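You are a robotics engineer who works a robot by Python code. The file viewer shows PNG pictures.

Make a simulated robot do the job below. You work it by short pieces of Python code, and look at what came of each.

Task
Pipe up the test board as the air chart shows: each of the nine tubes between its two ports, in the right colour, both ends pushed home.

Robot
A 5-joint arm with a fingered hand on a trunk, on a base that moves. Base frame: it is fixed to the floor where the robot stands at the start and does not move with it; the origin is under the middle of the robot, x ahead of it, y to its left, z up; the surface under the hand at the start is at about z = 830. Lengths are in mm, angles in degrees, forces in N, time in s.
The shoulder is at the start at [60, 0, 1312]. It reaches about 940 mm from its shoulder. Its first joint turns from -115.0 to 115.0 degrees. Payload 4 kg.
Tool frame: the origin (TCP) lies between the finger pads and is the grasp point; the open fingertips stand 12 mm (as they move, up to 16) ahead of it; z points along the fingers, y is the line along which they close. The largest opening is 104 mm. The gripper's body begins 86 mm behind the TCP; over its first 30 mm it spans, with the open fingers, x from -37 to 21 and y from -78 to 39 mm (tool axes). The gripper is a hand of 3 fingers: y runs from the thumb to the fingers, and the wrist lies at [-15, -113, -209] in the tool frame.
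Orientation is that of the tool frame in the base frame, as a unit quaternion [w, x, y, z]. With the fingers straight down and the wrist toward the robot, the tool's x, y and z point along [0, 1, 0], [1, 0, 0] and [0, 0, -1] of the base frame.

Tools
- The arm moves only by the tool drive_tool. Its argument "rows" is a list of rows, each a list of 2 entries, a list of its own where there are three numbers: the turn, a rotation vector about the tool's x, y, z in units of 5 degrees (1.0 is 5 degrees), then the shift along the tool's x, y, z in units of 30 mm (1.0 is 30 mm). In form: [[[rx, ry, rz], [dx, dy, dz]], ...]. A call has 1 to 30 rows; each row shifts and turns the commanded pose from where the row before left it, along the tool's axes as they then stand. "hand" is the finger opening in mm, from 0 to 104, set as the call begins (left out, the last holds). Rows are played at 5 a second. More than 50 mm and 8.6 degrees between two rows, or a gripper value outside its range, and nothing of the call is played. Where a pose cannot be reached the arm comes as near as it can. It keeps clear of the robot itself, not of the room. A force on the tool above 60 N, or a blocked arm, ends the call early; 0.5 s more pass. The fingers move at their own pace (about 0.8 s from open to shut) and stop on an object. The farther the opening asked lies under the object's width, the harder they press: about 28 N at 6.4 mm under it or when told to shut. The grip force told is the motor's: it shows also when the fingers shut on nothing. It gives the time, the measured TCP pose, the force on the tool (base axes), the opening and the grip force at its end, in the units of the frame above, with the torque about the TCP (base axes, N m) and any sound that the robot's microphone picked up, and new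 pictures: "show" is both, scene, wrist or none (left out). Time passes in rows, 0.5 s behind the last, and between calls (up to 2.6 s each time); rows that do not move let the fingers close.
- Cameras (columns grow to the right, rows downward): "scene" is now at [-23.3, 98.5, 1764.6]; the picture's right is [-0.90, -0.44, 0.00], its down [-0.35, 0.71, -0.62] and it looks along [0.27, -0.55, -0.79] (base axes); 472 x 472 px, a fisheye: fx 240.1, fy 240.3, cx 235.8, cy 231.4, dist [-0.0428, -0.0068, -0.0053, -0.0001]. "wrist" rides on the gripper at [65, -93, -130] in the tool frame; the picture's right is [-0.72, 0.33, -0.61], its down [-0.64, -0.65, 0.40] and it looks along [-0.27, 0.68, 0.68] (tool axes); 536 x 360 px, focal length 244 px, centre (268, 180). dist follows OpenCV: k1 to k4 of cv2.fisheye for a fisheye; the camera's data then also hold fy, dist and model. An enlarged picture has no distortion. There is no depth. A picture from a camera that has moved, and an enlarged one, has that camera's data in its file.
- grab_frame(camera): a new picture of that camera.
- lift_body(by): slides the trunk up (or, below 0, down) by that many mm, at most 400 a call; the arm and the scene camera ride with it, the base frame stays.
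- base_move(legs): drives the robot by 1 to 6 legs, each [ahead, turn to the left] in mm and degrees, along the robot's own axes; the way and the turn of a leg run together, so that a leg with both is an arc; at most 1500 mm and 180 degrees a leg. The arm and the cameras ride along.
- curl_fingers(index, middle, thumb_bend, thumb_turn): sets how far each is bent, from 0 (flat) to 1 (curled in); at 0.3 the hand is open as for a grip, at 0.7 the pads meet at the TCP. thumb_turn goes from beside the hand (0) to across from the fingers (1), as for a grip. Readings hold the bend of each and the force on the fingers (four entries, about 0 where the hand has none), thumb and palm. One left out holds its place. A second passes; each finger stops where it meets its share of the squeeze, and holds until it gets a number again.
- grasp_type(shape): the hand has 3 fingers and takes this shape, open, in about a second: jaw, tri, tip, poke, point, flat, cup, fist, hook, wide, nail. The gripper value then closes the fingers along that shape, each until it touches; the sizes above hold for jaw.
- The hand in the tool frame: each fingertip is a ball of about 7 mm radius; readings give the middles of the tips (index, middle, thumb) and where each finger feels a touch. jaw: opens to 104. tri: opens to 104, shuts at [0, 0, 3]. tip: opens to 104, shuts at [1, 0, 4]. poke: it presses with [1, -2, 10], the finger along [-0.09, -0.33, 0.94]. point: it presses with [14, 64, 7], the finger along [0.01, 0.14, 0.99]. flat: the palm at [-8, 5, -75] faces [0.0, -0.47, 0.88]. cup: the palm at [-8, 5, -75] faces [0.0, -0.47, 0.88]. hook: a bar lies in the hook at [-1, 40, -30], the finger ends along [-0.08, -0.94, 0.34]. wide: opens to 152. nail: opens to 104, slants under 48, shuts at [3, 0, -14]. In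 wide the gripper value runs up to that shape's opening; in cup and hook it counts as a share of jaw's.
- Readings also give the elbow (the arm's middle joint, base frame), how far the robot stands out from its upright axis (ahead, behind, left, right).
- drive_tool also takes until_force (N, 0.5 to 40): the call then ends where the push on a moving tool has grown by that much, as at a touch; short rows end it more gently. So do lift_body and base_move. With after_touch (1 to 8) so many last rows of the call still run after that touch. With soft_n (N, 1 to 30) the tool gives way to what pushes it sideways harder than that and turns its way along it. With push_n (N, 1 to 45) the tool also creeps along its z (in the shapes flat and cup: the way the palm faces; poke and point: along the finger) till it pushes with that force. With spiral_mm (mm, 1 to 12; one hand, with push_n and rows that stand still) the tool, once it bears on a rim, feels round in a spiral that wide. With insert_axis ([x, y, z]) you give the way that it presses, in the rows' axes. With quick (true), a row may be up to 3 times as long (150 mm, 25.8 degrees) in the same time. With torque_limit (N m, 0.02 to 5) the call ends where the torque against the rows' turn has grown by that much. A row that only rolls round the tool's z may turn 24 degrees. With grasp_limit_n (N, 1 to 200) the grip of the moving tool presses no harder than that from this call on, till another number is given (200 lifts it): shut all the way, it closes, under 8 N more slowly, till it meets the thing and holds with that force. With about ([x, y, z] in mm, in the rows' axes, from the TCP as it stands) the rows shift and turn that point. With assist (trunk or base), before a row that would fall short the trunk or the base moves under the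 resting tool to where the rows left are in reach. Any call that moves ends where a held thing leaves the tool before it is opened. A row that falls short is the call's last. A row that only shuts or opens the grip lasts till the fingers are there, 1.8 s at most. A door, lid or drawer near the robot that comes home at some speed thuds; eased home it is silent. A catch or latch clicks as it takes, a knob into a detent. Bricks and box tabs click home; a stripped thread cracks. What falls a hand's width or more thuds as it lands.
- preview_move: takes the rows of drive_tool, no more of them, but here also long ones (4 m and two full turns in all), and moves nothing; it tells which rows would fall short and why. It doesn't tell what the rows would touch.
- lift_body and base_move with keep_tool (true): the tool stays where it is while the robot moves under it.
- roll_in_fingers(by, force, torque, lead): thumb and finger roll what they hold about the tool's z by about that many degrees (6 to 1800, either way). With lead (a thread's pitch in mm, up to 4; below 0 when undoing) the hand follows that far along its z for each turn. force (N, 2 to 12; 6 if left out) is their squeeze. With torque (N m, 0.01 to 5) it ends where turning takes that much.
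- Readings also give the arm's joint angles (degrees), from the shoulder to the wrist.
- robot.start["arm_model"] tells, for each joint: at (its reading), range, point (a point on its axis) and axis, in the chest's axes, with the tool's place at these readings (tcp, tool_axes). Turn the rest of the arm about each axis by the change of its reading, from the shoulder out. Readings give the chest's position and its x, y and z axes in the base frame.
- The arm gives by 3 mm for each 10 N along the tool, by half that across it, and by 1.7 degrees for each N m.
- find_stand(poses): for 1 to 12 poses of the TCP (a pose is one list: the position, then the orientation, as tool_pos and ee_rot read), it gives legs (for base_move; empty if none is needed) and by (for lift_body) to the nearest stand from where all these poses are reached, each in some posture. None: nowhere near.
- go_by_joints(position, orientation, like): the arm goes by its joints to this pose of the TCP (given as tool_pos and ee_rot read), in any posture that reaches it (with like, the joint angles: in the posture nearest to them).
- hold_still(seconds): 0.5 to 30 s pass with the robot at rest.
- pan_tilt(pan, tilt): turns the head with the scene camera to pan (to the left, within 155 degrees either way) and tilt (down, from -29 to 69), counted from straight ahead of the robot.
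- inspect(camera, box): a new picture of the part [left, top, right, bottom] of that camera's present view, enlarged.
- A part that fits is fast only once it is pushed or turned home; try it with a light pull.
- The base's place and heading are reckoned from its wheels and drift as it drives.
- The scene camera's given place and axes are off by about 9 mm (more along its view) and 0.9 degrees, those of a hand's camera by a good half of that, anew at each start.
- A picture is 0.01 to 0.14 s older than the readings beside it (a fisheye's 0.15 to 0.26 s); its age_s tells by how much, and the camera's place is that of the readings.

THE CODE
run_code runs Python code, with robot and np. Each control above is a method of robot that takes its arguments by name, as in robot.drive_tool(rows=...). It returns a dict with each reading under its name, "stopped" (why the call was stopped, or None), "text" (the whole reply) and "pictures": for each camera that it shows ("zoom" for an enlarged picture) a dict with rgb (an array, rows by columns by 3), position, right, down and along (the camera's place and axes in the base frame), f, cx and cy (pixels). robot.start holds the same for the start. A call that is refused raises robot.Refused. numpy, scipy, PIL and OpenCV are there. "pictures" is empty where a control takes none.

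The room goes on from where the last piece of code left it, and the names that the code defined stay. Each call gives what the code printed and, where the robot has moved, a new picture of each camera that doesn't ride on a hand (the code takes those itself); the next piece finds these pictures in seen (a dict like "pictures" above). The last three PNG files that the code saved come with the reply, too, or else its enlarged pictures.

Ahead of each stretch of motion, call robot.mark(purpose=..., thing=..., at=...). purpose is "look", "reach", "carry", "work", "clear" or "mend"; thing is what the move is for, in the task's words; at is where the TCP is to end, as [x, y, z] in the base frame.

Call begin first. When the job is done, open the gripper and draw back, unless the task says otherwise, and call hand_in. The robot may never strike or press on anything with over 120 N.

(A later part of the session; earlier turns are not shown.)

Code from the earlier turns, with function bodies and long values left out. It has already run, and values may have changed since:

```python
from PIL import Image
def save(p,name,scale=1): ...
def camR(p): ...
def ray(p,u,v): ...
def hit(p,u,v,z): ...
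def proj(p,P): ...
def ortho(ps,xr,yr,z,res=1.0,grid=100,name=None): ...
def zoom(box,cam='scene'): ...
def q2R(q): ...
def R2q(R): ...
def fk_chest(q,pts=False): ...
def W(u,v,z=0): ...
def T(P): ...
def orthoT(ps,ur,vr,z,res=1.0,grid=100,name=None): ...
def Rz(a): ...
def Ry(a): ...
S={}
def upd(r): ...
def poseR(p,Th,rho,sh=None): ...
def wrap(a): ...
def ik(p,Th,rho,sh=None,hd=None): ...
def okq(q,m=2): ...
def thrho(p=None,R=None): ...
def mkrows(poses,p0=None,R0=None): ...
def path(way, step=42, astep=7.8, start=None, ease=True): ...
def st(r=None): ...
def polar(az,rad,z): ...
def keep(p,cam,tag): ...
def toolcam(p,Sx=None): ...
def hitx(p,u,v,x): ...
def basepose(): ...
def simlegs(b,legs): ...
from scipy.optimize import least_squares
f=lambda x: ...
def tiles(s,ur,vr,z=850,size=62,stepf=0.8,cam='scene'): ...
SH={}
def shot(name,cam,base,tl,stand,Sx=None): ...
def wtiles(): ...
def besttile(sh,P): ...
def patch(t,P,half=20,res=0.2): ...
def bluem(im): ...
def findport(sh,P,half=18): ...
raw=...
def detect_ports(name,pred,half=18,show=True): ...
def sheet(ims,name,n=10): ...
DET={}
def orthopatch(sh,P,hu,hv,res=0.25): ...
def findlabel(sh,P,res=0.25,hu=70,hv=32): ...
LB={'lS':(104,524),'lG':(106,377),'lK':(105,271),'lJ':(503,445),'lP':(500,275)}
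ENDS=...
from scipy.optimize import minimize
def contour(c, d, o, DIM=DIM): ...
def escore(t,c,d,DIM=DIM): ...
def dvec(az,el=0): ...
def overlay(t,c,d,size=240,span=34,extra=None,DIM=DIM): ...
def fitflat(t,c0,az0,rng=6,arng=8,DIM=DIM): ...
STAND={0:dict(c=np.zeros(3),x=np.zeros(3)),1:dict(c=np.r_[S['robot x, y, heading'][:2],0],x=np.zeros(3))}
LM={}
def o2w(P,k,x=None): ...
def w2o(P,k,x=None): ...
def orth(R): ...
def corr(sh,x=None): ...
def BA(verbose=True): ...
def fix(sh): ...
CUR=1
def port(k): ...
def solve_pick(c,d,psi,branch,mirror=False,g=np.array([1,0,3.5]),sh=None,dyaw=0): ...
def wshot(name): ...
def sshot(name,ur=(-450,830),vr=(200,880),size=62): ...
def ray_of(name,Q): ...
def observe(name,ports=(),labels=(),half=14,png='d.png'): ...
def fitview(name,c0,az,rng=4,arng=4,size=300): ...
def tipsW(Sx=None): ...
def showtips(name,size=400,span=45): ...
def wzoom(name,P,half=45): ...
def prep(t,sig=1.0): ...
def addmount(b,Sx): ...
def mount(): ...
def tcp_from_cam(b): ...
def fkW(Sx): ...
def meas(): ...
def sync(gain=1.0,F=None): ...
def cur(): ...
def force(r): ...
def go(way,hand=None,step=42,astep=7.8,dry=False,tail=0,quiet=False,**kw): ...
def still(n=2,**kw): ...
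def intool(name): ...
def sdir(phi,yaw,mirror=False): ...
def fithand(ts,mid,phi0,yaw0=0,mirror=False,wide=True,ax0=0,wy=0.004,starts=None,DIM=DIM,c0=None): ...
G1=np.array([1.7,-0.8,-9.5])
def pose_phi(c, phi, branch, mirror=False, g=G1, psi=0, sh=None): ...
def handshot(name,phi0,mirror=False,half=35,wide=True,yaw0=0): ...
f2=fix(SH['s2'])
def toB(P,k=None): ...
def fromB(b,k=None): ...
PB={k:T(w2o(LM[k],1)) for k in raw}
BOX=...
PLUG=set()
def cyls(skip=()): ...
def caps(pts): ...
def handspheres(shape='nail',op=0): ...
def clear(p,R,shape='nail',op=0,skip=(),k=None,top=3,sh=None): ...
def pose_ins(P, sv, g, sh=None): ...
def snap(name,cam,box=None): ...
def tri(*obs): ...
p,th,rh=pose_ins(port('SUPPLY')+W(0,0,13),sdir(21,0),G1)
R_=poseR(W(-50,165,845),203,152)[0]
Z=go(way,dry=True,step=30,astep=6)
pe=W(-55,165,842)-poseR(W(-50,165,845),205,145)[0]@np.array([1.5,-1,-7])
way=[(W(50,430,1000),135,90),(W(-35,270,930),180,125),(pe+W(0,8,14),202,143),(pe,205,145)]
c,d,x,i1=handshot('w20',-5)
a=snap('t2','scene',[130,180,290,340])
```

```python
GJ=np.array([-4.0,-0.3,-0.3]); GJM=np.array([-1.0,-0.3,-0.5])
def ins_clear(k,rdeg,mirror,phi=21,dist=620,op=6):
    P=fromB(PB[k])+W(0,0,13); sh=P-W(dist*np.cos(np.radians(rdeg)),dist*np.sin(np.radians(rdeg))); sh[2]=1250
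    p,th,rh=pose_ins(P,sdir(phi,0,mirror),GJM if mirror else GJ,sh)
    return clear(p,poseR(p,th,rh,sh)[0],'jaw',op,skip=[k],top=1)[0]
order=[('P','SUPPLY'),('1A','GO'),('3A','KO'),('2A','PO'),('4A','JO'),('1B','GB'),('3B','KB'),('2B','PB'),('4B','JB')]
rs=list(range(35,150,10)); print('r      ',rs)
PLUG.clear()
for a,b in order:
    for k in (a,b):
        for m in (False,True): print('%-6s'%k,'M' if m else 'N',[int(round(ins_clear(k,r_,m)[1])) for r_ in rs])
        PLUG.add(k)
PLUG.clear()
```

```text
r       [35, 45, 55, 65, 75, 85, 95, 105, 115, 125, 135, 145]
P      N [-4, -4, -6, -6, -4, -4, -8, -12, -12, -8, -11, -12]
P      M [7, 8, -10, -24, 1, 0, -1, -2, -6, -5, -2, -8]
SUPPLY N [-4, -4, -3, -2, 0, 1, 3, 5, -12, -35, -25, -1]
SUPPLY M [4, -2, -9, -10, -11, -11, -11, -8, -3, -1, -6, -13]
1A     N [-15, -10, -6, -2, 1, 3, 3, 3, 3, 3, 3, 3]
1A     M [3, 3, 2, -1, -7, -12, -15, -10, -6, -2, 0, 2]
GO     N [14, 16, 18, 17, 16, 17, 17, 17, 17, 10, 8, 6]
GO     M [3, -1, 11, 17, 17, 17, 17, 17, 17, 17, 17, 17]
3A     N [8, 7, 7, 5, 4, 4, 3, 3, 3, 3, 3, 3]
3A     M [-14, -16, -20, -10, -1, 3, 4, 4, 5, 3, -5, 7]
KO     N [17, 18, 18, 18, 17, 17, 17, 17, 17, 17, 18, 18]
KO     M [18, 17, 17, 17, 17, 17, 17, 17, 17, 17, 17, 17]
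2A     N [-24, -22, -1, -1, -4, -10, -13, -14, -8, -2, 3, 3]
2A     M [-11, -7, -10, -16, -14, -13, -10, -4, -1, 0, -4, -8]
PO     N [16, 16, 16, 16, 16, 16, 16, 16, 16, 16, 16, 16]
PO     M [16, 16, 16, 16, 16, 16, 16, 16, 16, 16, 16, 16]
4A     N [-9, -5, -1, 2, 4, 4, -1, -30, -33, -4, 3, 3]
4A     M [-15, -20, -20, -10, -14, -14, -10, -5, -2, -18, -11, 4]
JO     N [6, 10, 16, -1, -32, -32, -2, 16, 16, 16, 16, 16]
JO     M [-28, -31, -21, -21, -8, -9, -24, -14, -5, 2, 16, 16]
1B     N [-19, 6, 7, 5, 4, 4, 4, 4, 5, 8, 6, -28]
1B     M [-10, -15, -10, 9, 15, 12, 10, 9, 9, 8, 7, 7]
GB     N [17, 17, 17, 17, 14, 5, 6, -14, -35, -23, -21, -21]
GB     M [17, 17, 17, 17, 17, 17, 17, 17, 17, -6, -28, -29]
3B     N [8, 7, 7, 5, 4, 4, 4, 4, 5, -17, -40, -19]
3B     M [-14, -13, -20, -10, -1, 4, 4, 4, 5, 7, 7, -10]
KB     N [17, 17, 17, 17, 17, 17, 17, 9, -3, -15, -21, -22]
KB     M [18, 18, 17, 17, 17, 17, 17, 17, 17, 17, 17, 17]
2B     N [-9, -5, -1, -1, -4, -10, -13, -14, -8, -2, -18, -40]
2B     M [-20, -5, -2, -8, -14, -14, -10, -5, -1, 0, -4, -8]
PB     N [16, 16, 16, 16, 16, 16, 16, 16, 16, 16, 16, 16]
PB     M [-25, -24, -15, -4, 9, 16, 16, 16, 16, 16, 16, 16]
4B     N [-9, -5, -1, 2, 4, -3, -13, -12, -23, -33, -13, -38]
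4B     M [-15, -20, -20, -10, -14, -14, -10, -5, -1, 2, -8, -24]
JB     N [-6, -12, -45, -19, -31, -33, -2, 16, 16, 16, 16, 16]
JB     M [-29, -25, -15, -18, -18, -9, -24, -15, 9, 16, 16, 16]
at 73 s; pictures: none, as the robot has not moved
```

```python
def relocate(ports,labels,name,tol=25):
    global CUR
    k=max(STAND)+1; c=np.r_[S['robot x, y, heading'][:2],0]; old=CUR
    xo=STAND[old]['x']; cw=o2w(c,old); STAND[k]=dict(c=c,x=np.r_[(cw-c)[:2],xo[2]]); CUR=k
    sshot(name,(-450,830),(130,860))
    return k
def rough(name,labels):
    sh=fix(SH[name]); A=[];B_=[]
    for l in labels:
        P=w2o((LM[l+'0']+LM[l+'1'])/2,CUR); r=findlabel(sh,P,0.4,95,50)
        if r is None or abs(r[1][0]-88.5)>3.5 or abs(r[1][1]-18.7)>2 or r[1][2]<0.92: print('miss',l,None if r is None else np.round(r[1],1)); continue
        A+=r[0]; B_+=[LM[l+'0'],LM[l+'1']]
    A=np.array(A);B_=np.array(B_); f=lambda x:(o2w(A,CUR,x)-B_)[:,:2].ravel(); r=least_squares(f,STAND[CUR]['x']); print('rough',(r.x-STAND[CUR]['x']).round(2),'res',np.abs(r.fun).max().round(1)); STAND[CUR]['x']=r.x
def shB(): return toB(S['sh'])
def drift(): return STAND[CUR]['x'][2]-STAND[1]['x'][2]
b0=basepose(); hd=50; tgt=np.array([205-60*np.cos(np.radians(hd)),-200-60*np.sin(np.radians(hd)),hd])
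f=lambda x:(simlegs(b0,[[0,x[0]],[x[1],x[2]]])-tgt)
x=least_squares(f,[-15,-350,5]).x; legs=[[0,float(x[0])],[float(x[1]),float(x[2])]]; print(b0,tgt,legs)
robot.mark(purpose='reach',thing='black tube',at=[float(a) for a in W(50,480,860)])
r=upd(robot.base_move(legs=legs)); st(r); print(basepose()); sync()
r=upd(robot.pan_tilt(pan=38,tilt=50))
relocate(None,None,'s3'); rough('s3',list(LB))
observe('s3',list(raw),list(LB),half=10); BA()
print(shB(),drift())
_=orthoT(fix(SH['s3'])['tiles'],(-450,850),(130,860),838,0.9,name='o.png')
```

```text
[394.43960873  17.02601142  60.        ] [ 166.43274342 -245.96266659   50.        ] [[0, -11.849501726463995], [-348.08144984387246, 1.849501726465054]]
t 76.4 uvz [-72.2 259.8 994. ] Th 125.8 rho 85.1 off -0.10 F [0.4 0.8 0.3] gap 0.2 grip 28.3 sh [ 207. -195. 1255.] hd 50.2 q [-67.4  44.3 130.2 -48.7  85.2] None
[ 167.77859519 -244.73984759   50.2       ]
miss lS [81.2 19.3  0.9]
miss lG None
miss lK None
miss lJ None
miss lP None
Traceback (most recent call last):
  File "code47", line 22, in <module>
    relocate(None,None,'s3'); rough('s3',list(LB))
                              ~~~~~^^^^^^^^^^^^^^^
  File "code47", line 13, in rough
    A=np.array(A);B_=np.array(B_); f=lambda x:(o2w(A,CUR,x)-B_)[:,:2].ravel(); r=least_squares(f,STAND[CUR]['x']); print('rough',(r.x-STAND[CUR]['x']).round(2),'res',np.abs(r.fun).max().round(1)); STAND[CUR]['x']=r.x
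                                                                                 ~~~~~~~~~~~~~^^^^^^^^^^^^^^^^^^^
  File "code47", line 13, in <lambda>
    A=np.array(A);B_=np.array(B_); f=lambda x:(o2w(A,CUR,x)-B_)[:,:2].ravel(); r=least_squares(f,STAND[CUR]['x']); print('rough',(r.x-STAND[CUR]['x']).round(2),'res',np.abs(r.fun).max().round(1)); STAND[CUR]['x']=r.x
                                               ~~~^^^^^^^^^
  File "code15", line 13, in o2w
    x=STAND[k]['x'] if x is None else x; c=STAND[k]['c']; return (np.asarray(P)-c)@Rz(x[2]).T+c+np.array([x[0],x[1],0])
                                                                  ~~~~~~~~~~~~~^~
ValueError: operands could not be broadcast together with shapes (0,) (3,)
at 78 s; pictures: scene, 568_zoom.png, 569_zoom.png, 570_zoom.png
```

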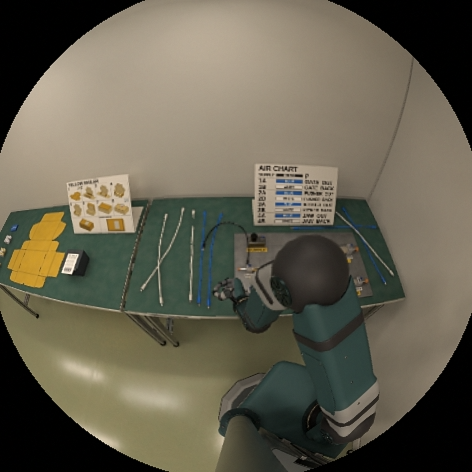

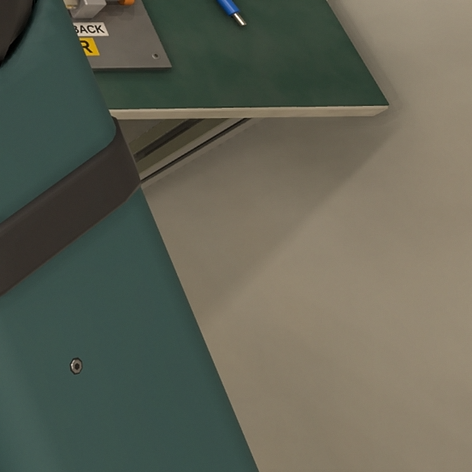

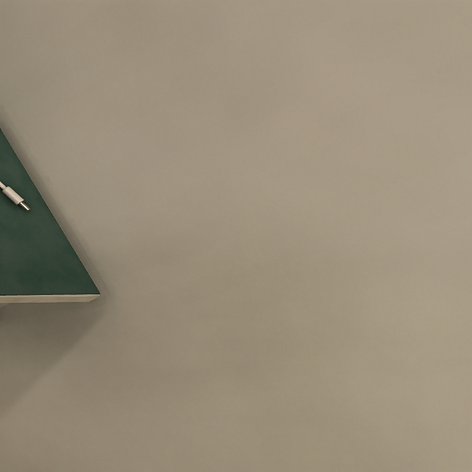

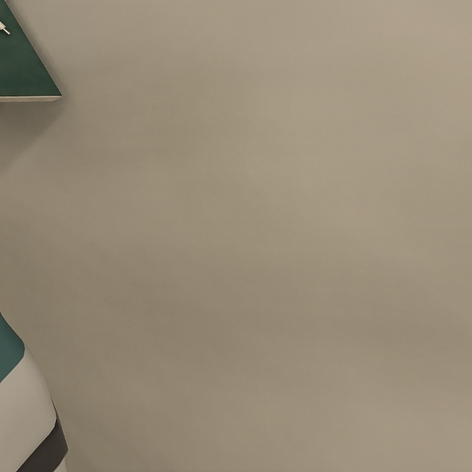

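```python
print(DET.get('s3'))
f3=fix(SH['s3']); ims=[]; DET['s3']={}
for k in ['W1f','W2f','W3f','W1n','W2n','W3n','B1n']:
    c0=w2o(LM[k],CUR); t,m=besttile(f3,c0); c,az,sc=fitflat(t,c0,ENDS[k][2],7.5,4); DET['s3'][k]=ray_of('s3',c); print(k,(T(c)-T(c0)).round(1),round(az),round(sc,2)); ims.append(overlay(t,c,dvec(az),160,28))
sheet(ims,'e.png',8)
observe('s3',['SUPPLY','JB'],[],half=12,png=None)
BA(); print(shB(),drift())
_=orthoT(fix(SH['s3'])['tiles'],(-450,350),(130,860),838,0.7,name='o.png')
```

```text
None
W1f [11.9  2.4  0. ] 99 0.78
W2f [11.8  1.7  0. ] 98 0.78
W3f [ 3.4 -7.1  0. ] 93 0.53
W1n [ 6.1 11.4  0. ] -76 1.07
W2n [ 6.5 12.7  0. ] -116 1.06
W3n [ 6.4 10.3  0. ] -87 1.04
B1n [ 7.1 10.3  0. ] -90 1.15
s3 {}
scene [-12.38  -2.15 -12.62  -0.06  -0.15  -0.42] [0.92 1.07 1.35 0.07 0.06 0.07]
wrist [-1.82  1.25  9.68  0.26 -0.16 -0.42] [0.68 0.57 0.5  0.11 0.1  0.07]
{'valve': np.float64(899.9), 'lcyl': np.float64(885.6), 'rcyl': np.float64(891.8), 'board': np.float64(840.9), 'slv': np.float64(837.0), 'P': np.float64(876.0), 'SUPPLY': np.float64(892.2)} [0.9 0.7 0.5 0.6 1.1 0.6 0.7]
{1: [14.37, -15.72, 1.03], 2: [-11.32, -6.74, 1.34]}
{'s2': (0.27, 0.74), 's1': (0.32, 1.26), 'w2': (0.2, 0.59), 'w0': (0.18, 0.2), 'w3': (0.21, 0.36), 'w4': (0.23, 0.34), 's3': (3.66, 9.55)}
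[ 204.71008439 -218.6556676  1254.60002   ] 0.313682729494309
at 78 s; pictures: e.png, o.png
```

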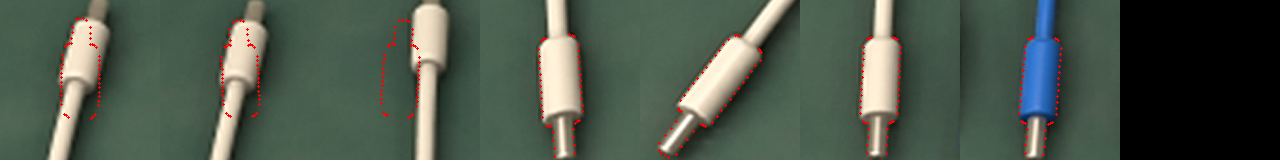

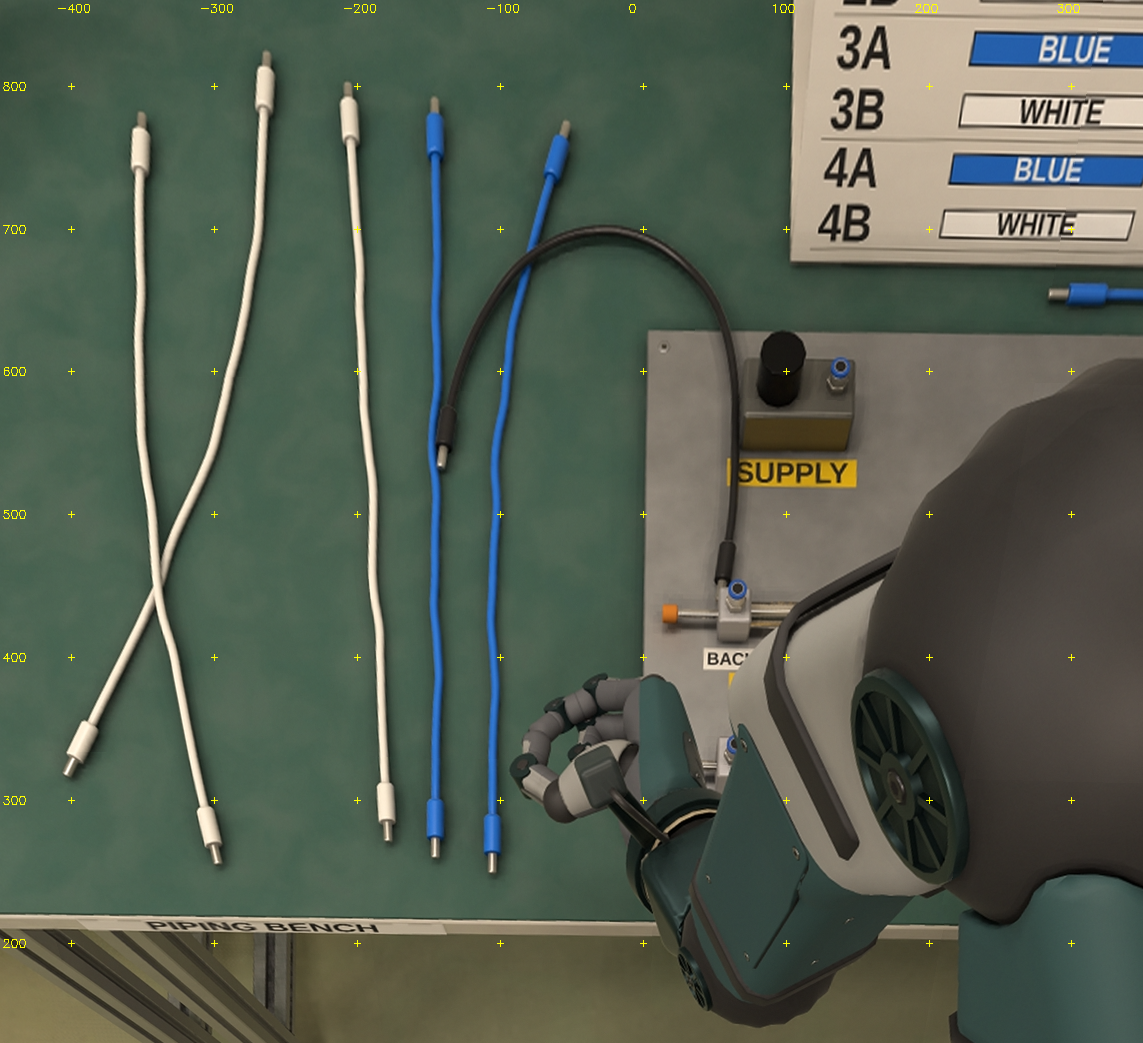

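```python
for k in ['W1f','W2f','W3f']: DET['s3'].pop(k)
BA(False)
f3=fix(SH['s3']); ims=[]
for k in ['W1f','W2f','W3f']:
    c0=w2o(LM[k],CUR); t,m=besttile(f3,c0); c,az,sc=fitflat(t,c0,ENDS[k][2],7.5,4); DET['s3'][k]=ray_of('s3',c); print(k,(T(c)-T(c0)).round(1),round(az),round(sc,2)); ims.append(overlay(t,c,dvec(az),160,28))
BA(False)
observe('s3',['SUPPLY','GB','JB'],[],half=12,png=None)
wshot('w21'); DET['w21']={}; fw=fix(SH['w21'])
for k in ['W1f','W2f','W3f','W1n','W2n','W3n','B1n','B2n']:
    c0=w2o(LM[k],CUR); t,m=besttile(fw,c0)
    if m<40: continue
    c,az,sc=fitflat(t,c0,ENDS[k][2],4.5,4); print(k,(T(c)-T(c0)).round(1),round(az),round(sc,2)); ims.append(overlay(t,c,dvec(az),160,28))
    if sc>0.75: DET['w21'][k]=ray_of('w21',c)
sheet(ims,'e.png',8); BA(); print(shB(),drift()); save(SH['w21']['base'],'w.png',2)
t,m=besttile(f3,W(58,467,847)); cK,azK,sc=fitflat(t,W(58,467,847),-95,4.5,4); print(toB(cK),azK); sheet([overlay(t,cK,dvec(azK),400,60)],'f.png',1)
```

```text
W1f [0.6 1.4 0. ] 88 1.1
W2f [0.2 1.8 0. ] 87 1.1
W3f [0.6 1.3 0. ] 93 1.1
s3 {'SUPPLY': [-0.4, 1.8], 'GB': [-0.6, 1.0], 'JB': [0.9, 2.9]}
W1f [-3.7  3.4  0. ] 88 1.03
W2f [-4.2  5.4  0. ] 87 1.03
W3f [-3.9  6.1  0. ] 93 1.02
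W1n [-0.8  0.3  0. ] -76 1.0
W2n [-0.5  0.1  0. ] -116 0.97
W3n [-1.6  0.8  0. ] -87 1.07
B1n [-1.4  0.9  0. ] -90 1.23
B2n [-0.4  0.7  0. ] -90 0.58
scene [-11.54  -2.51 -12.35  -0.18  -0.21  -0.36] [0.82 0.87 1.09 0.05 0.06 0.06]
wrist [-1.65  0.6   9.33  0.06 -0.14 -0.32] [0.56 0.48 0.41 0.07 0.07 0.06]
{'valve': np.float64(900.5), 'lcyl': np.float64(886.0), 'rcyl': np.float64(892.8), 'board': np.float64(841.2), 'slv': np.float64(837.4), 'P': np.float64(876.6), 'SUPPLY': np.float64(892.4)} [0.9 0.7 0.5 0.5 1.1 0.5 0.7]
{1: [13.74, -15.49, 1.03], 2: [3.73, -15.66, 1.55]}
{'s2': (0.27, 0.72), 's1': (0.26, 0.91), 'w2': (0.25, 0.78), 'w0': (0.25, 0.36), 'w3': (0.23, 0.33), 'w4': (0.23, 0.33), 's3': (0.22, 0.32), 'w21': (0.23, 0.41)}
[ 206.75081263 -200.49420801 1254.60002   ] 0.5176370585021182
[ 50.35758729 455.61518602 847.        ] -93.48469834148347
at 78 s; pictures: e.png, w.png, f.png
```

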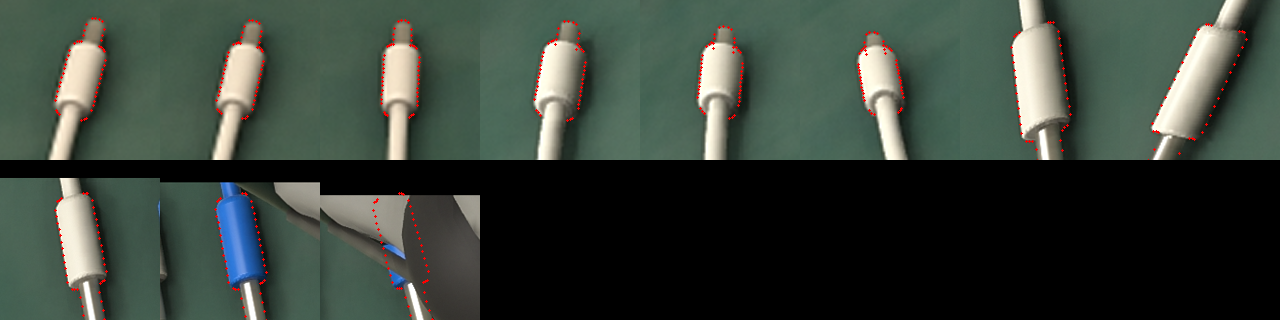

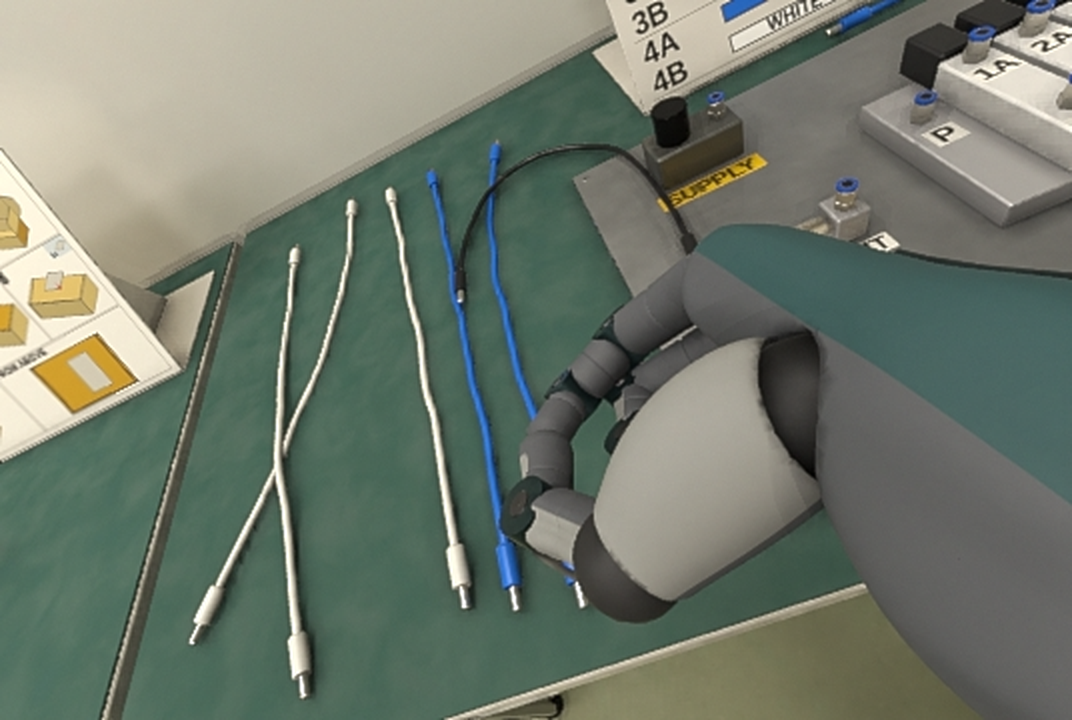

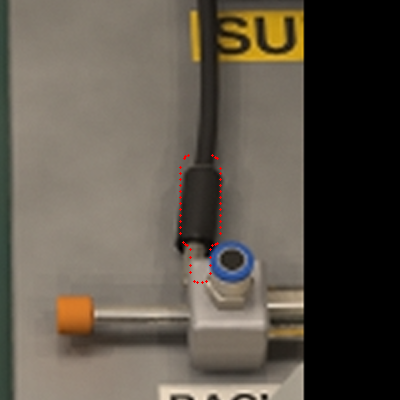

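```python
def azel(d):
    t=T(d); return np.degrees(np.arctan2(t[1],t[0])),np.degrees(np.arcsin(t[2]/np.linalg.norm(t)))
def fit3d(ts,c0,d0,rng=3,arng=10,zr=None,size=260,verbose=True):
    d0=d0/np.linalg.norm(d0); e1=np.cross(d0,[0.3,0.2,0.93] if abs(d0[2])<0.7 else [1,0,0]); e1/=np.linalg.norm(e1); e2=np.cross(d0,e1)
    def cd(x): d=d0+np.radians(x[3])*e1+np.radians(x[4])*e2; return c0+x[:3],d/np.linalg.norm(d)
    def f(x): c,d=cd(x); return -sum(escore(t,c,d) for t in ts)
    for t in ts: prep(t,round(max(1.0,0.9*t['f']/np.linalg.norm(c0-t['position'])),1))
    rs=np.random.RandomState(0); G=rs.uniform(-1,1,(1200,5))*[rng,rng,rng if zr is None else zr,arng,arng]; G[0]=0
    G=sorted(G,key=f)[:5]; simp=lambda x,k=1:np.array(x)+np.r_[np.zeros((1,5)),np.diag([1,1,1,4,4])*k]
    G=[minimize(f,x,method='Nelder-Mead',options=dict(initial_simplex=simp(x),maxfev=200)) for x in G]; x=min(G,key=lambda r:r.fun).x
    for t in ts: prep(t,round(max(0.8,0.35*t['f']/np.linalg.norm(c0-t['position'])),1))
    r=minimize(f,x,method='Nelder-Mead',options=dict(initial_simplex=simp(x,.5),xatol=.03,fatol=1e-4,maxfev=700)); c,d=cd(r.x)
    if verbose: print('B',toB(c).round(1),'az,el',np.round(azel(d),1),'scores',[round(escore(t,c,d),2) for t in ts])
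    return c,d,[overlay(t,c,d,size,40) for t in ts]
def bt(names,P): return [besttile(fix(SH[n]),P)[0] for n in names]
fs=fix(SH['s3']); fw=fix(SH['w21'])
P,e=tri((fs['base'],proj(fs['base'],W(-138,562,838))),(fw['base'],(460/2,279/2))); print(toB(P),e)
c,d,ims=fit3d(bt(['s3','w21'],P),P,dvec(-97),5,15); KL=(c,d)
P,e=tri((fs['base'],proj(fs['base'],W(-20,700,838))),(fw['base'],(580/2,147/2))); print('apex',toB(P),e)
P,e=tri((fs['base'],proj(fs['base'],W(59,481,838))),(fw['base'],(686/2,234/2))); print('rear of board end',toB(P),e)
sheet(ims,'e.png',2)
a=np.hstack([orthoT(f['tiles'],(-200,150),(400,760),838,0.6,grid=50) for f in (fs,fw)]); Image.fromarray(a).save('o.png')
```

```text
[-146.39423158  553.82345493  838.06795657] [0.6, 0.6]
B [-145.6  546.5  840.3] az,el [-96.7   4. ] scores [np.float64(0.97), np.float64(0.95)]
apex [ -5.84691018 679.09747616 840.81705088] [24.6, 24.6]
rear of board end [ 51.2608916  469.16594805 846.84726601] [0.0, 0.0]
at 78 s; pictures: e.png, o.png
```

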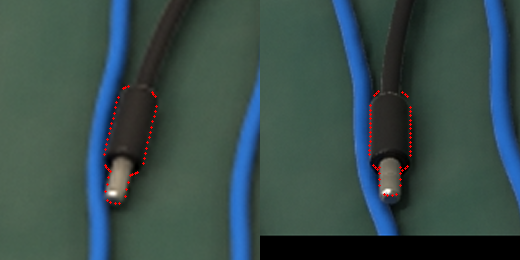

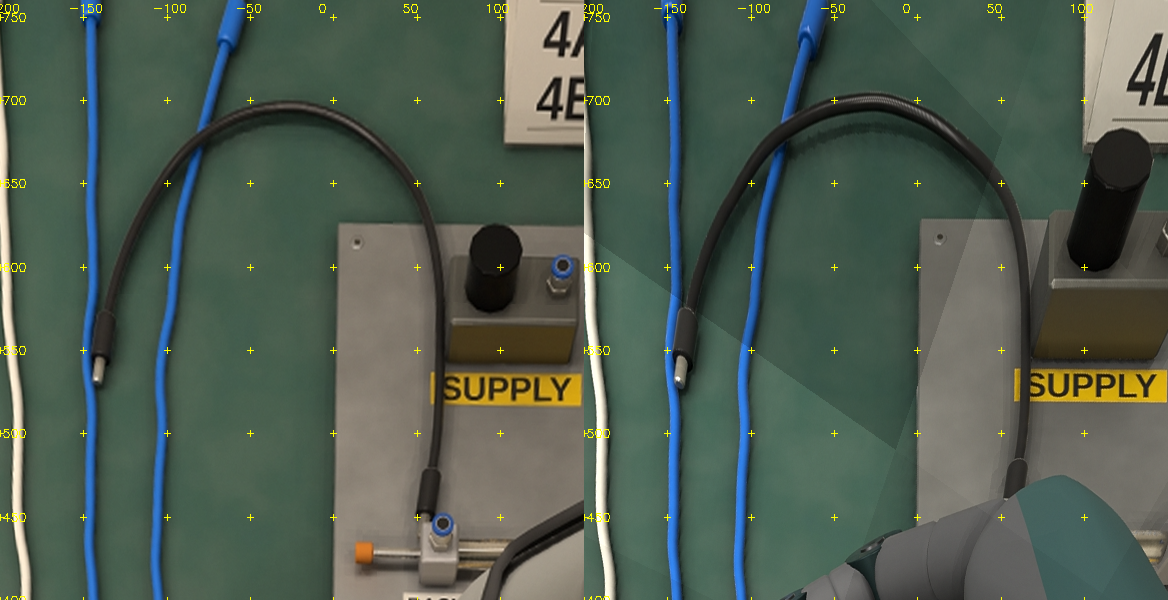

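```python
GF=np.array([-2.7,58.3,3.4])
def pose_fork(F,az,Th,g=None,maxtilt=2.5):
    # az: the way the sleeve is to go; the fingers trail behind it
    g=GF if g is None else g
    def f(x):
        R=poseR(x[1:],Th,x[0])[0]; xa=T(R[:,0]); return np.r_[wrap(np.degrees(np.arctan2(xa[1],xa[0]))-(az+270)),x[1:]+R@g-F]
    x=least_squares(f,np.r_[0,F]).x; rho=x[0]; sn=abs(np.sin(np.radians(Th)))
    if sn>1e-3 and abs(np.sin(np.radians(rho)))*sn>np.sin(np.radians(maxtilt)): rho=np.sign(rho)*np.degrees(np.arcsin(np.sin(np.radians(maxtilt))/sn))
    p=F.copy()
    for _ in range(8): p=F-poseR(p,Th,rho)[0]@g
    return p,Th,rho
def chk(way,shape='jaw',op=0,skip=(),step=42,astep=7.8,n=3):
    p0,th0,rh0=cur(); Z,poses=path(way,step,astep,start=np.r_[p0,th0,rh0]); out=[]
    for i,(p,R) in enumerate(poses):
        c=clear(p,R,shape,op,skip,top=1)[0]; out.append((c[1],c[0],i))
    qs=[ik(z[:3],z[3],z[4]) for z in Z]; bad=[i for i,q in enumerate(qs) if not okq(q,1)]
    print(len(poses),'rows; least',sorted(out)[:n],'IK bad',bad,'q end',None if qs[-1] is None else qs[-1].round(0))
F0=fromB([53,482,851.5]); fk0=pose_fork(F0,-92,170); print(fk0,ik(*fk0))
pre=pose_fork(F0+W(0,0,22),-92,170)
way=[(fromB([0,380,975]),150,45),pre]; chk(way,op=92)
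robot.mark(purpose='reach',thing='black tube',at=[float(a) for a in fk0[0]])
r=upd(robot.grasp_type(shape='jaw'))
r=go(way); print(S['fingertips'].tolist())
sh=wshot('w22'); wzoom('w22',F0,60); save(sh['tiles'][-1],'w.png',2)
fw=fix(SH['w22']); c,az,i1=fitview('w22',fromB([50.3,454,847.2]),-93,3,4); print(toB(c),toB(tipsW()).round(1))
_=orthoT(fw['tiles'],(0,120),(420,540),846,0.2,grid=10,name='o.png')
```

```text
(array([ 375.62601351, -232.05890758,  881.32311989]), 170, np.float64(13.568322760465362)) [-51.16964476  74.94202494  52.93665962  42.12131543  13.56832276]
11 rows; least [(24.1, 'middle-knob', 10), (32.6, 'middle-knob', 9), (50.1, 'middle-knob', 8)] IK bad [] q end [-51.  72.  55.  43.  14.]
t 81.5 uvz [ 58.  437.2 902.1] Th 170.3 rho 13.7 off 0.10 F [-0.5 -0.3  0.1] gap 99.1 grip 0.1 sh [ 208. -196. 1255.] hd 50.2 q [-51.   72.3  54.6  43.4  13.6] None
  err [ 1.8 -0.5 -1.3] 0.36 deg ff [0.1 0.1 0.1 0.  0.  0. ] 
[[6.0, 58.9, 2.6], [-10.5, 59.8, 4.2], [-0.9, -59.1, 2.5]]
w22 [ 54.9 457.  847.2] -98.4 0.67 margin 114
[ 48.05423447 450.91884221 847.2       ] [[ 45.6 482.4 872.8]
 [ 62.  482.  870.3]
 [ 51.7 377.6 927.2]]
at 81 s; pictures: scene, w.png, o.png
```

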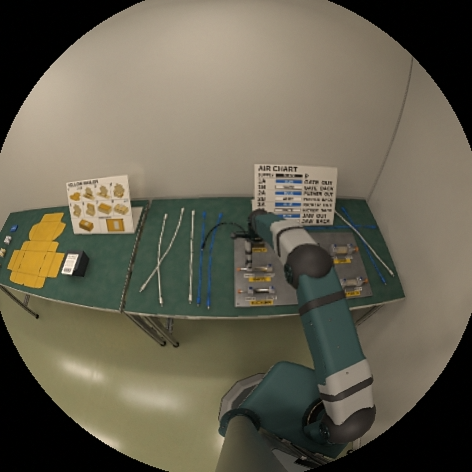

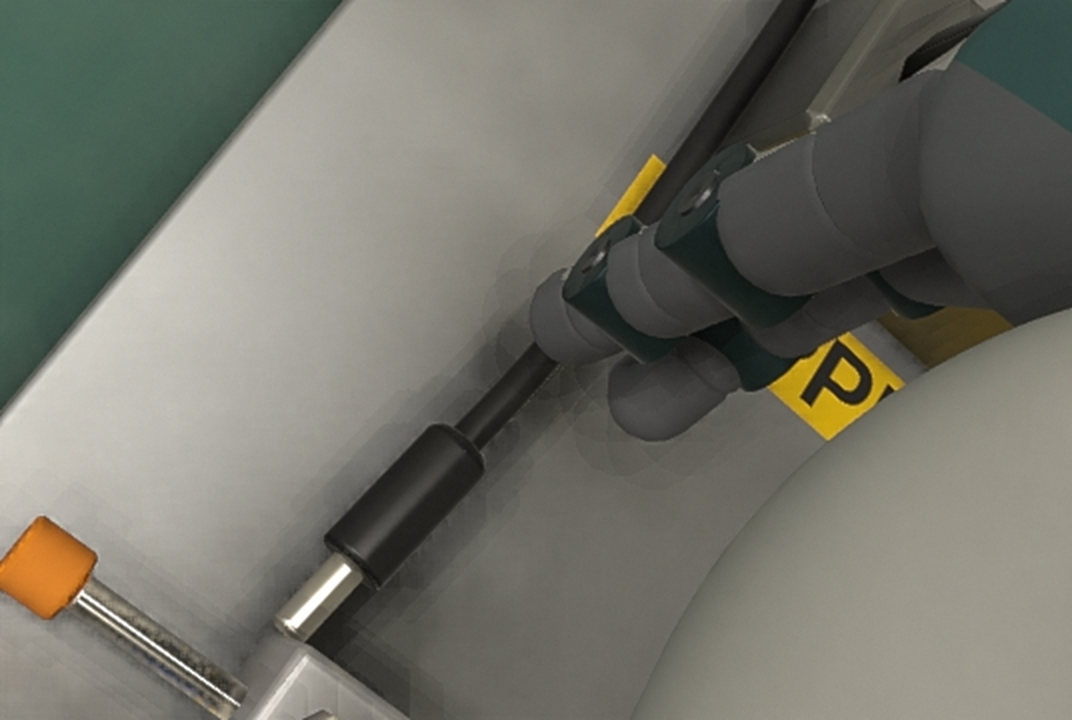

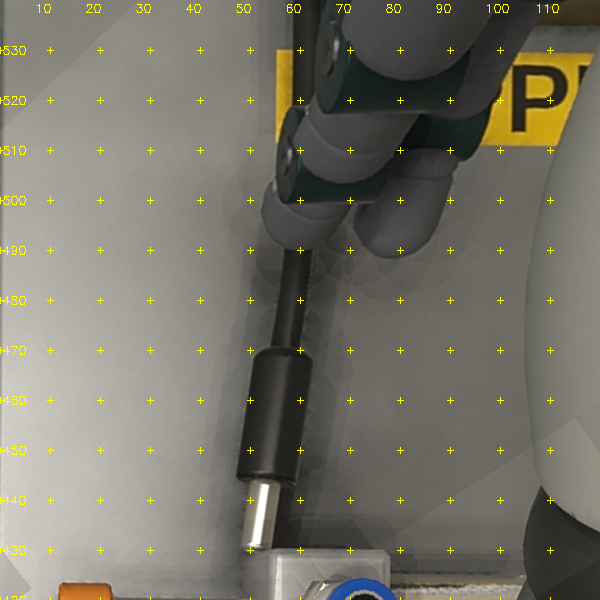

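```python
def gf(): return (S['fingertips'][0]+S['fingertips'][1])/2
GF=gf()
def forkat(b,az,Th,tilt=1.0): return pose_fork(fromB(b),az,Th,maxtilt=tilt)
r=go([forkat([52,481,855],-92,172)],step=10)
r=go([forkat([52,481,846],-92,172)],step=1.5,until_force=2.5); print(toB(tipsW()).round(1))
zf=toB(tipsW())[:2,2].mean()+0.3
robot.mark(purpose='carry',thing='black tube',at=[float(a) for a in fromB([-55,190,870])])
r=go([forkat([20,479,zf],-95,172),forkat([-24,468,zf],-100,172),forkat([-32,464,zf-7.5],-100,172)],step=12); print(toB(tipsW()).round(1))
sh=wshot('w23'); wzoom('w23',tipsW()[:2].mean(0),60); save(sh['tiles'][-1],'w.png',2)
a=snap('t2','scene',[180,190,290,300]); save(a,'a.png',2)
```

```text
t 82.3 uvz [ 61.  436.8 885.2] Th 171.9 rho 7.3 off -0.01 F [0.  0.4 0.8] gap 99.1 grip 0.0 sh [ 208. -196. 1255.] hd 50.2 q [-51.1  76.2  49.2  46.5   7.3] None
  err [ 0.3  0.4 -0.9] 0.17 deg ff [0.  0.  0.  0.  0.1 0. ] 
t 84.4 uvz [ 61.3 437.4 880.2] Th 171.8 rho 7.4 off 0.05 F [ 0.6 -0.3  1.9] gap 98.8 grip 0.0 sh [ 208. -196. 1255.] hd 50.2 q [-51.1  76.9  49.   45.9   7.3] stopped in row 7: the force on the tool changed by as much as was asked; the commanded pose now lies on the row's line, as far along as the tool got
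  err [0.5 0.4 2.2] 0.27 deg ff [0.  0.7 0.1 0.1 0.1 0.1] [None, [-14.0, 60.7, 11.2], None]
[[ 44.1 481.  849.6]
 [ 60.5 482.3 847.4]
 [ 60.2 378.7 906.6]]
t 86.5 uvz [-18.3 419.8 872.9] Th 172.1 rho 7.0 off 0.01 F [-0.5  0.5  0.2] gap 96.3 grip 0.0 sh [ 208. -196. 1255.] hd 50.2 q [-58.3  80.   43.8  48.4   7.1] None
  err [-1.2 -1.5 -0.3] 0.35 deg ff [0. 0. 0. 0. 0. 0.] 
[[-41.4 459.8 842.2]
 [-25.6 464.2 839.9]
 [-12.4 361.7 899.5]]
at 88 s; pictures: scene, w.png, a.png
```

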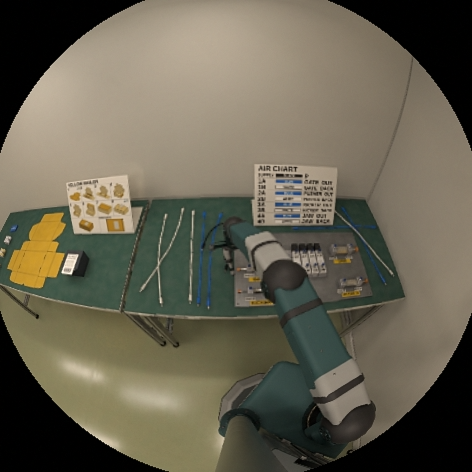

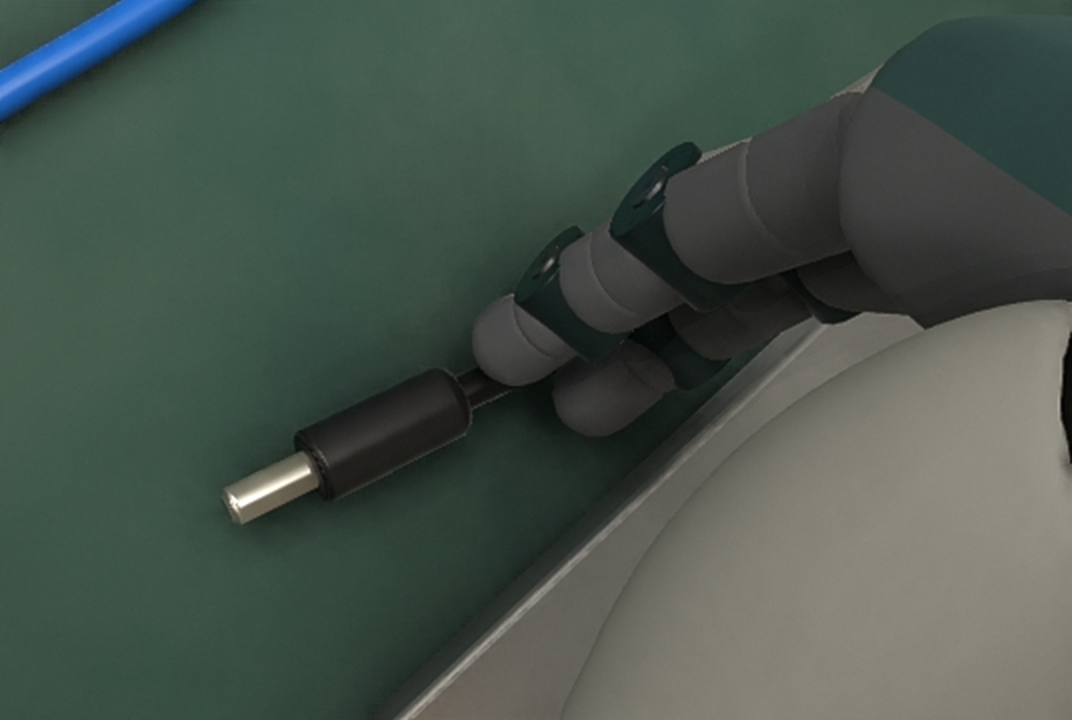

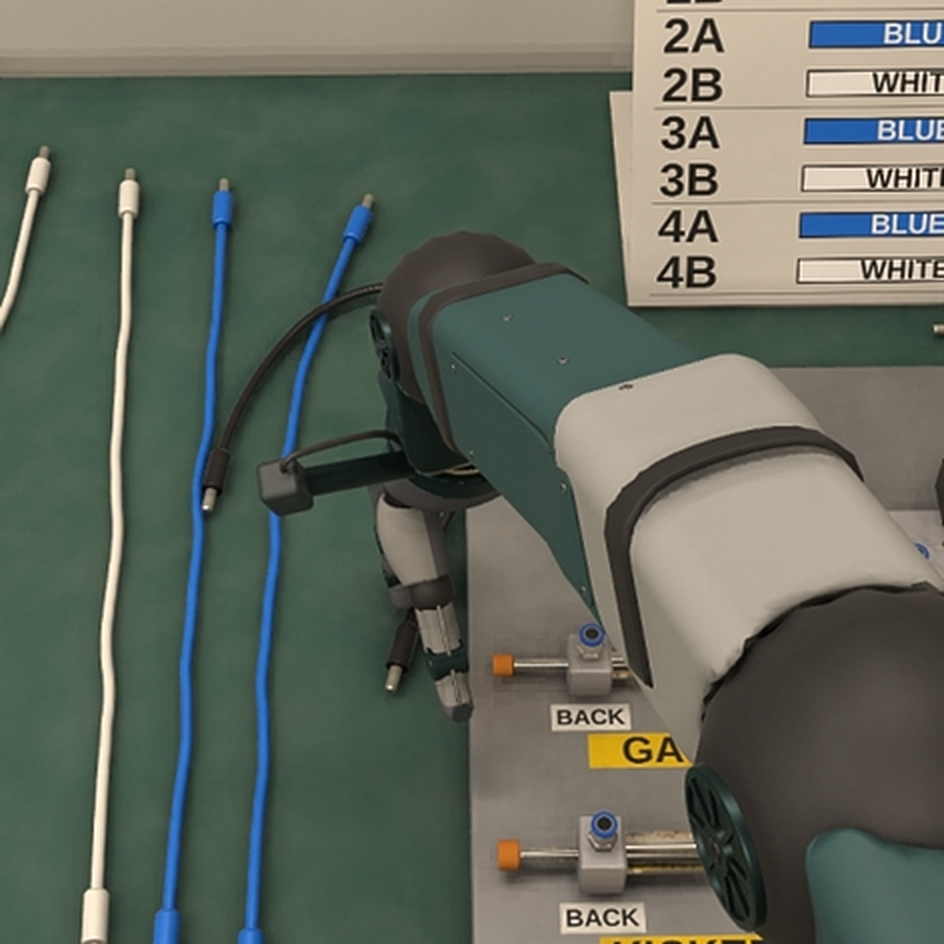

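```python
zt=zf-8.5
way=[forkat([-48,425,zt],-105,174),forkat([-56,340,zt],-92,179),forkat([-56,182,zt],-90,180)]
chk(way,op=92)
r=go(way,step=22); print(toB(tipsW()).round(1))
r=go([forkat([-56,178,zt+30],-90,180)],step=15)
sh=wshot('w24'); wzoom('w24',fromB([-56,165,836]),60); save(sh['tiles'][-1],'w.png',2)
sshot('s4',(-250,150),(100,760)); _=orthoT(fix(SH['s4'])['tiles'],(-300,200),(100,800),838,0.8,name='o.png')
```

```text
8 rows; least [(1.9, 'middle-table', 1), (2.1, 'middle-table', 2), (2.3, 'middle-table', 3)] IK bad [] q end [-73.  52. 108.  20.  33.]
t 90.9 uvz [-53.1 141.2 879.2] Th 180.2 rho 33.4 off -0.02 F [-0.7  0.3  0.6] gap 103.2 grip 0.1 sh [ 208. -196. 1255.] hd 50.2 q [-73.2  51.9 108.   20.3  33.3] None
  err [ 0.9 -2.2  0.4] 0.23 deg ff [0.1 0.1 0.1 0.1 0.1 0.1] 
[[-63.9 177.2 841.6]
 [-47.  179.4 839.7]
 [-55.9  85.6 912.9]]
t 91.9 uvz [-52.7 139.9 909.5] Th 180.1 rho 33.5 off 0.02 F [ 0.5 -0.4 -1.2] gap 103.2 grip 0.1 sh [ 208. -196. 1255.] hd 50.2 q [-73.4  47.2 110.3  22.6  33.6] None
  err [ 1.  -0.1  0.5] 0.12 deg ff [0.  0.1 0.  0.  0.1 0. ]
at 92 s; pictures: scene, w.png, o.png
```

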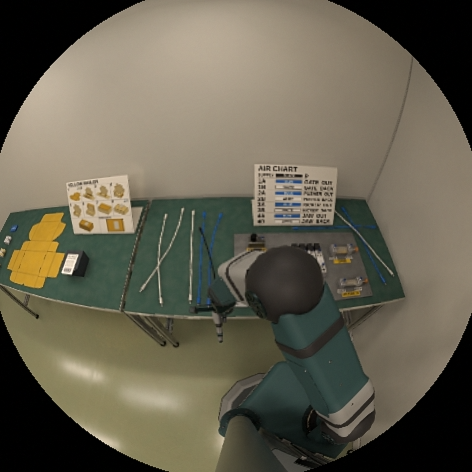

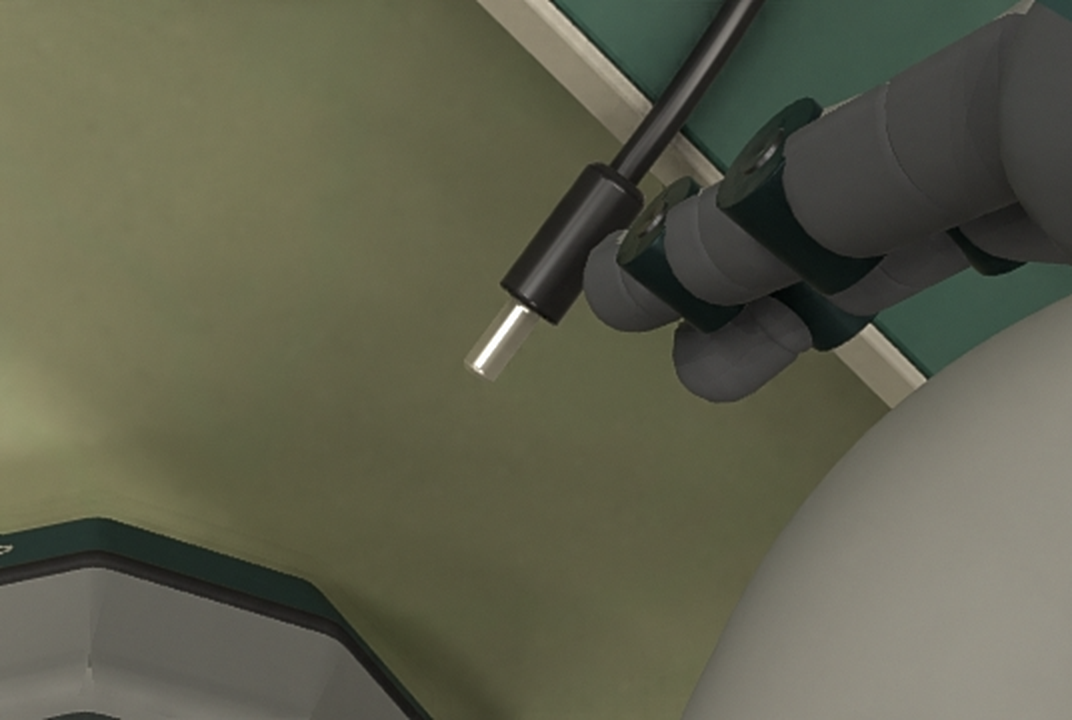

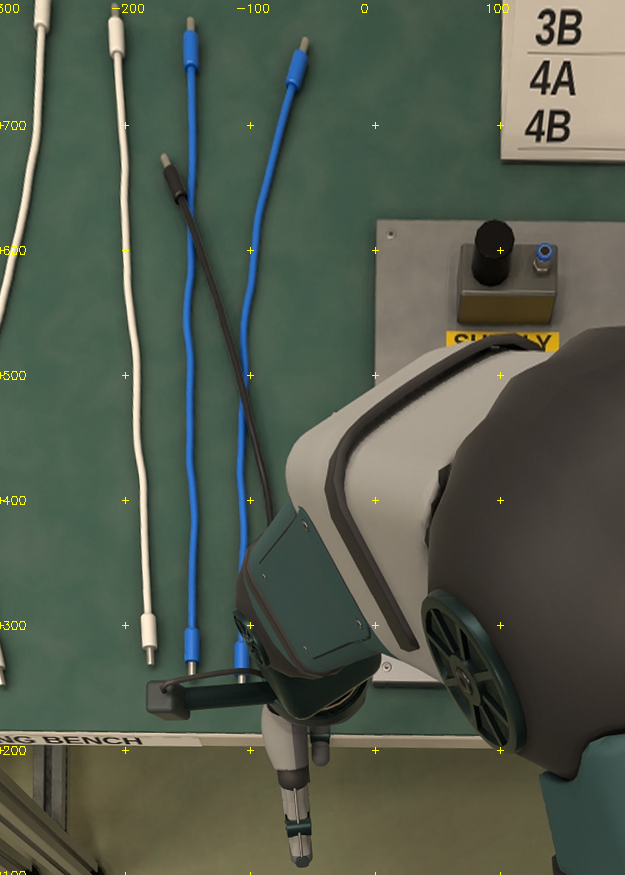

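```python
def pose_axis(c,d,sv,g,init,sh=None):
    def f(x):
        R=poseR(x[2:],x[0],x[1],sh)[0]; return np.r_[(R@sv-d)*100,x[2:]+R@g-c]
    r=least_squares(f,np.r_[init,c]); x=r.x
    if r.cost>0.5: print('pose_axis residual',np.sqrt(2*r.cost).round(1))
    return x[2:],x[0],x[1]
def Rof(w): return poseR(*w)[0]
def back(w,dz,up=0): return (w[0]-Rof(w)[:,2]*dz+np.array([0,0,up]),w[1],w[2])
def psi(w): return np.degrees(np.arcsin(Rof(w)[2,1]))
t24=fix(SH['w24'])['tiles'][-1]
c0=hit(t24,572/2,243/2,827); print(toB(c0))
c,d,ims=fit3d([t24],c0,dvec(-90,-12),2,10,zr=1); sheet(ims,'f.png',1)
SVM=sdir(21,0,True); SVN=sdir(21,0,False)
gp=pose_axis(c,dvec(-88,-12),SVM,GJM,(195,-60)); print(gp,psi(gp),ik(*gp),clear(gp[0],Rof(gp),'jaw',28))
way=[back((gp[0],gp[1]-5,gp[2]+25),40,45),back(gp,42,6)]; chk(way,op=28)
robot.mark(purpose='reach',thing='black tube',at=[float(a) for a in gp[0]])
r=go(way,hand=40,astep=7); print(S['fingertips'].tolist())
sh=wshot('w25'); wzoom('w25',c,50); t25=fix(SH['w25'])['tiles'][-1]; save(t25,'w.png',2)
```

```text
[-64.25771221 182.89780089 827.        ]
B [-63.9 183.  826.9] az,el [-85.4  -5.8] scores [np.float64(0.68)]
(array([196.83148117, -23.50018606, 826.42348992]), np.float64(185.63100190496158), np.float64(-41.882154211048515)) -41.09111931853255 [-76.09105577  67.12057229  84.71837602  33.7920536  -41.88215421] [('middle-table', -7.8), ('thumb-board', 68.7), ('thumb-kicker', 112.9)]
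12 rows; least [(5.7, 'middle-table', 11), (11.6, 'middle-table', 10), (25.0, 'middle-table', 9)] IK bad [] q end [-78.  64.  82.  39. -42.]
t 95.0 uvz [-86.2 196.8 863.8] Th 185.4 rho -42.1 off -0.12 F [ 0.  -0.4  0.1] gap 39.1 grip 0.0 sh [ 208. -196. 1255.] hd 50.2 q [-78.2  64.2  82.2  39.1 -42.1] None
  err [-0.4 -0.2 -0.5] 0.36 deg ff [0. 0. 0. 0. 0. 0.] 
[[5.8, 27.1, 4.0], [-11.2, 26.7, 4.3], [0.9, -26.7, 3.1]]
at 95 s; pictures: scene, f.png, w.png
```

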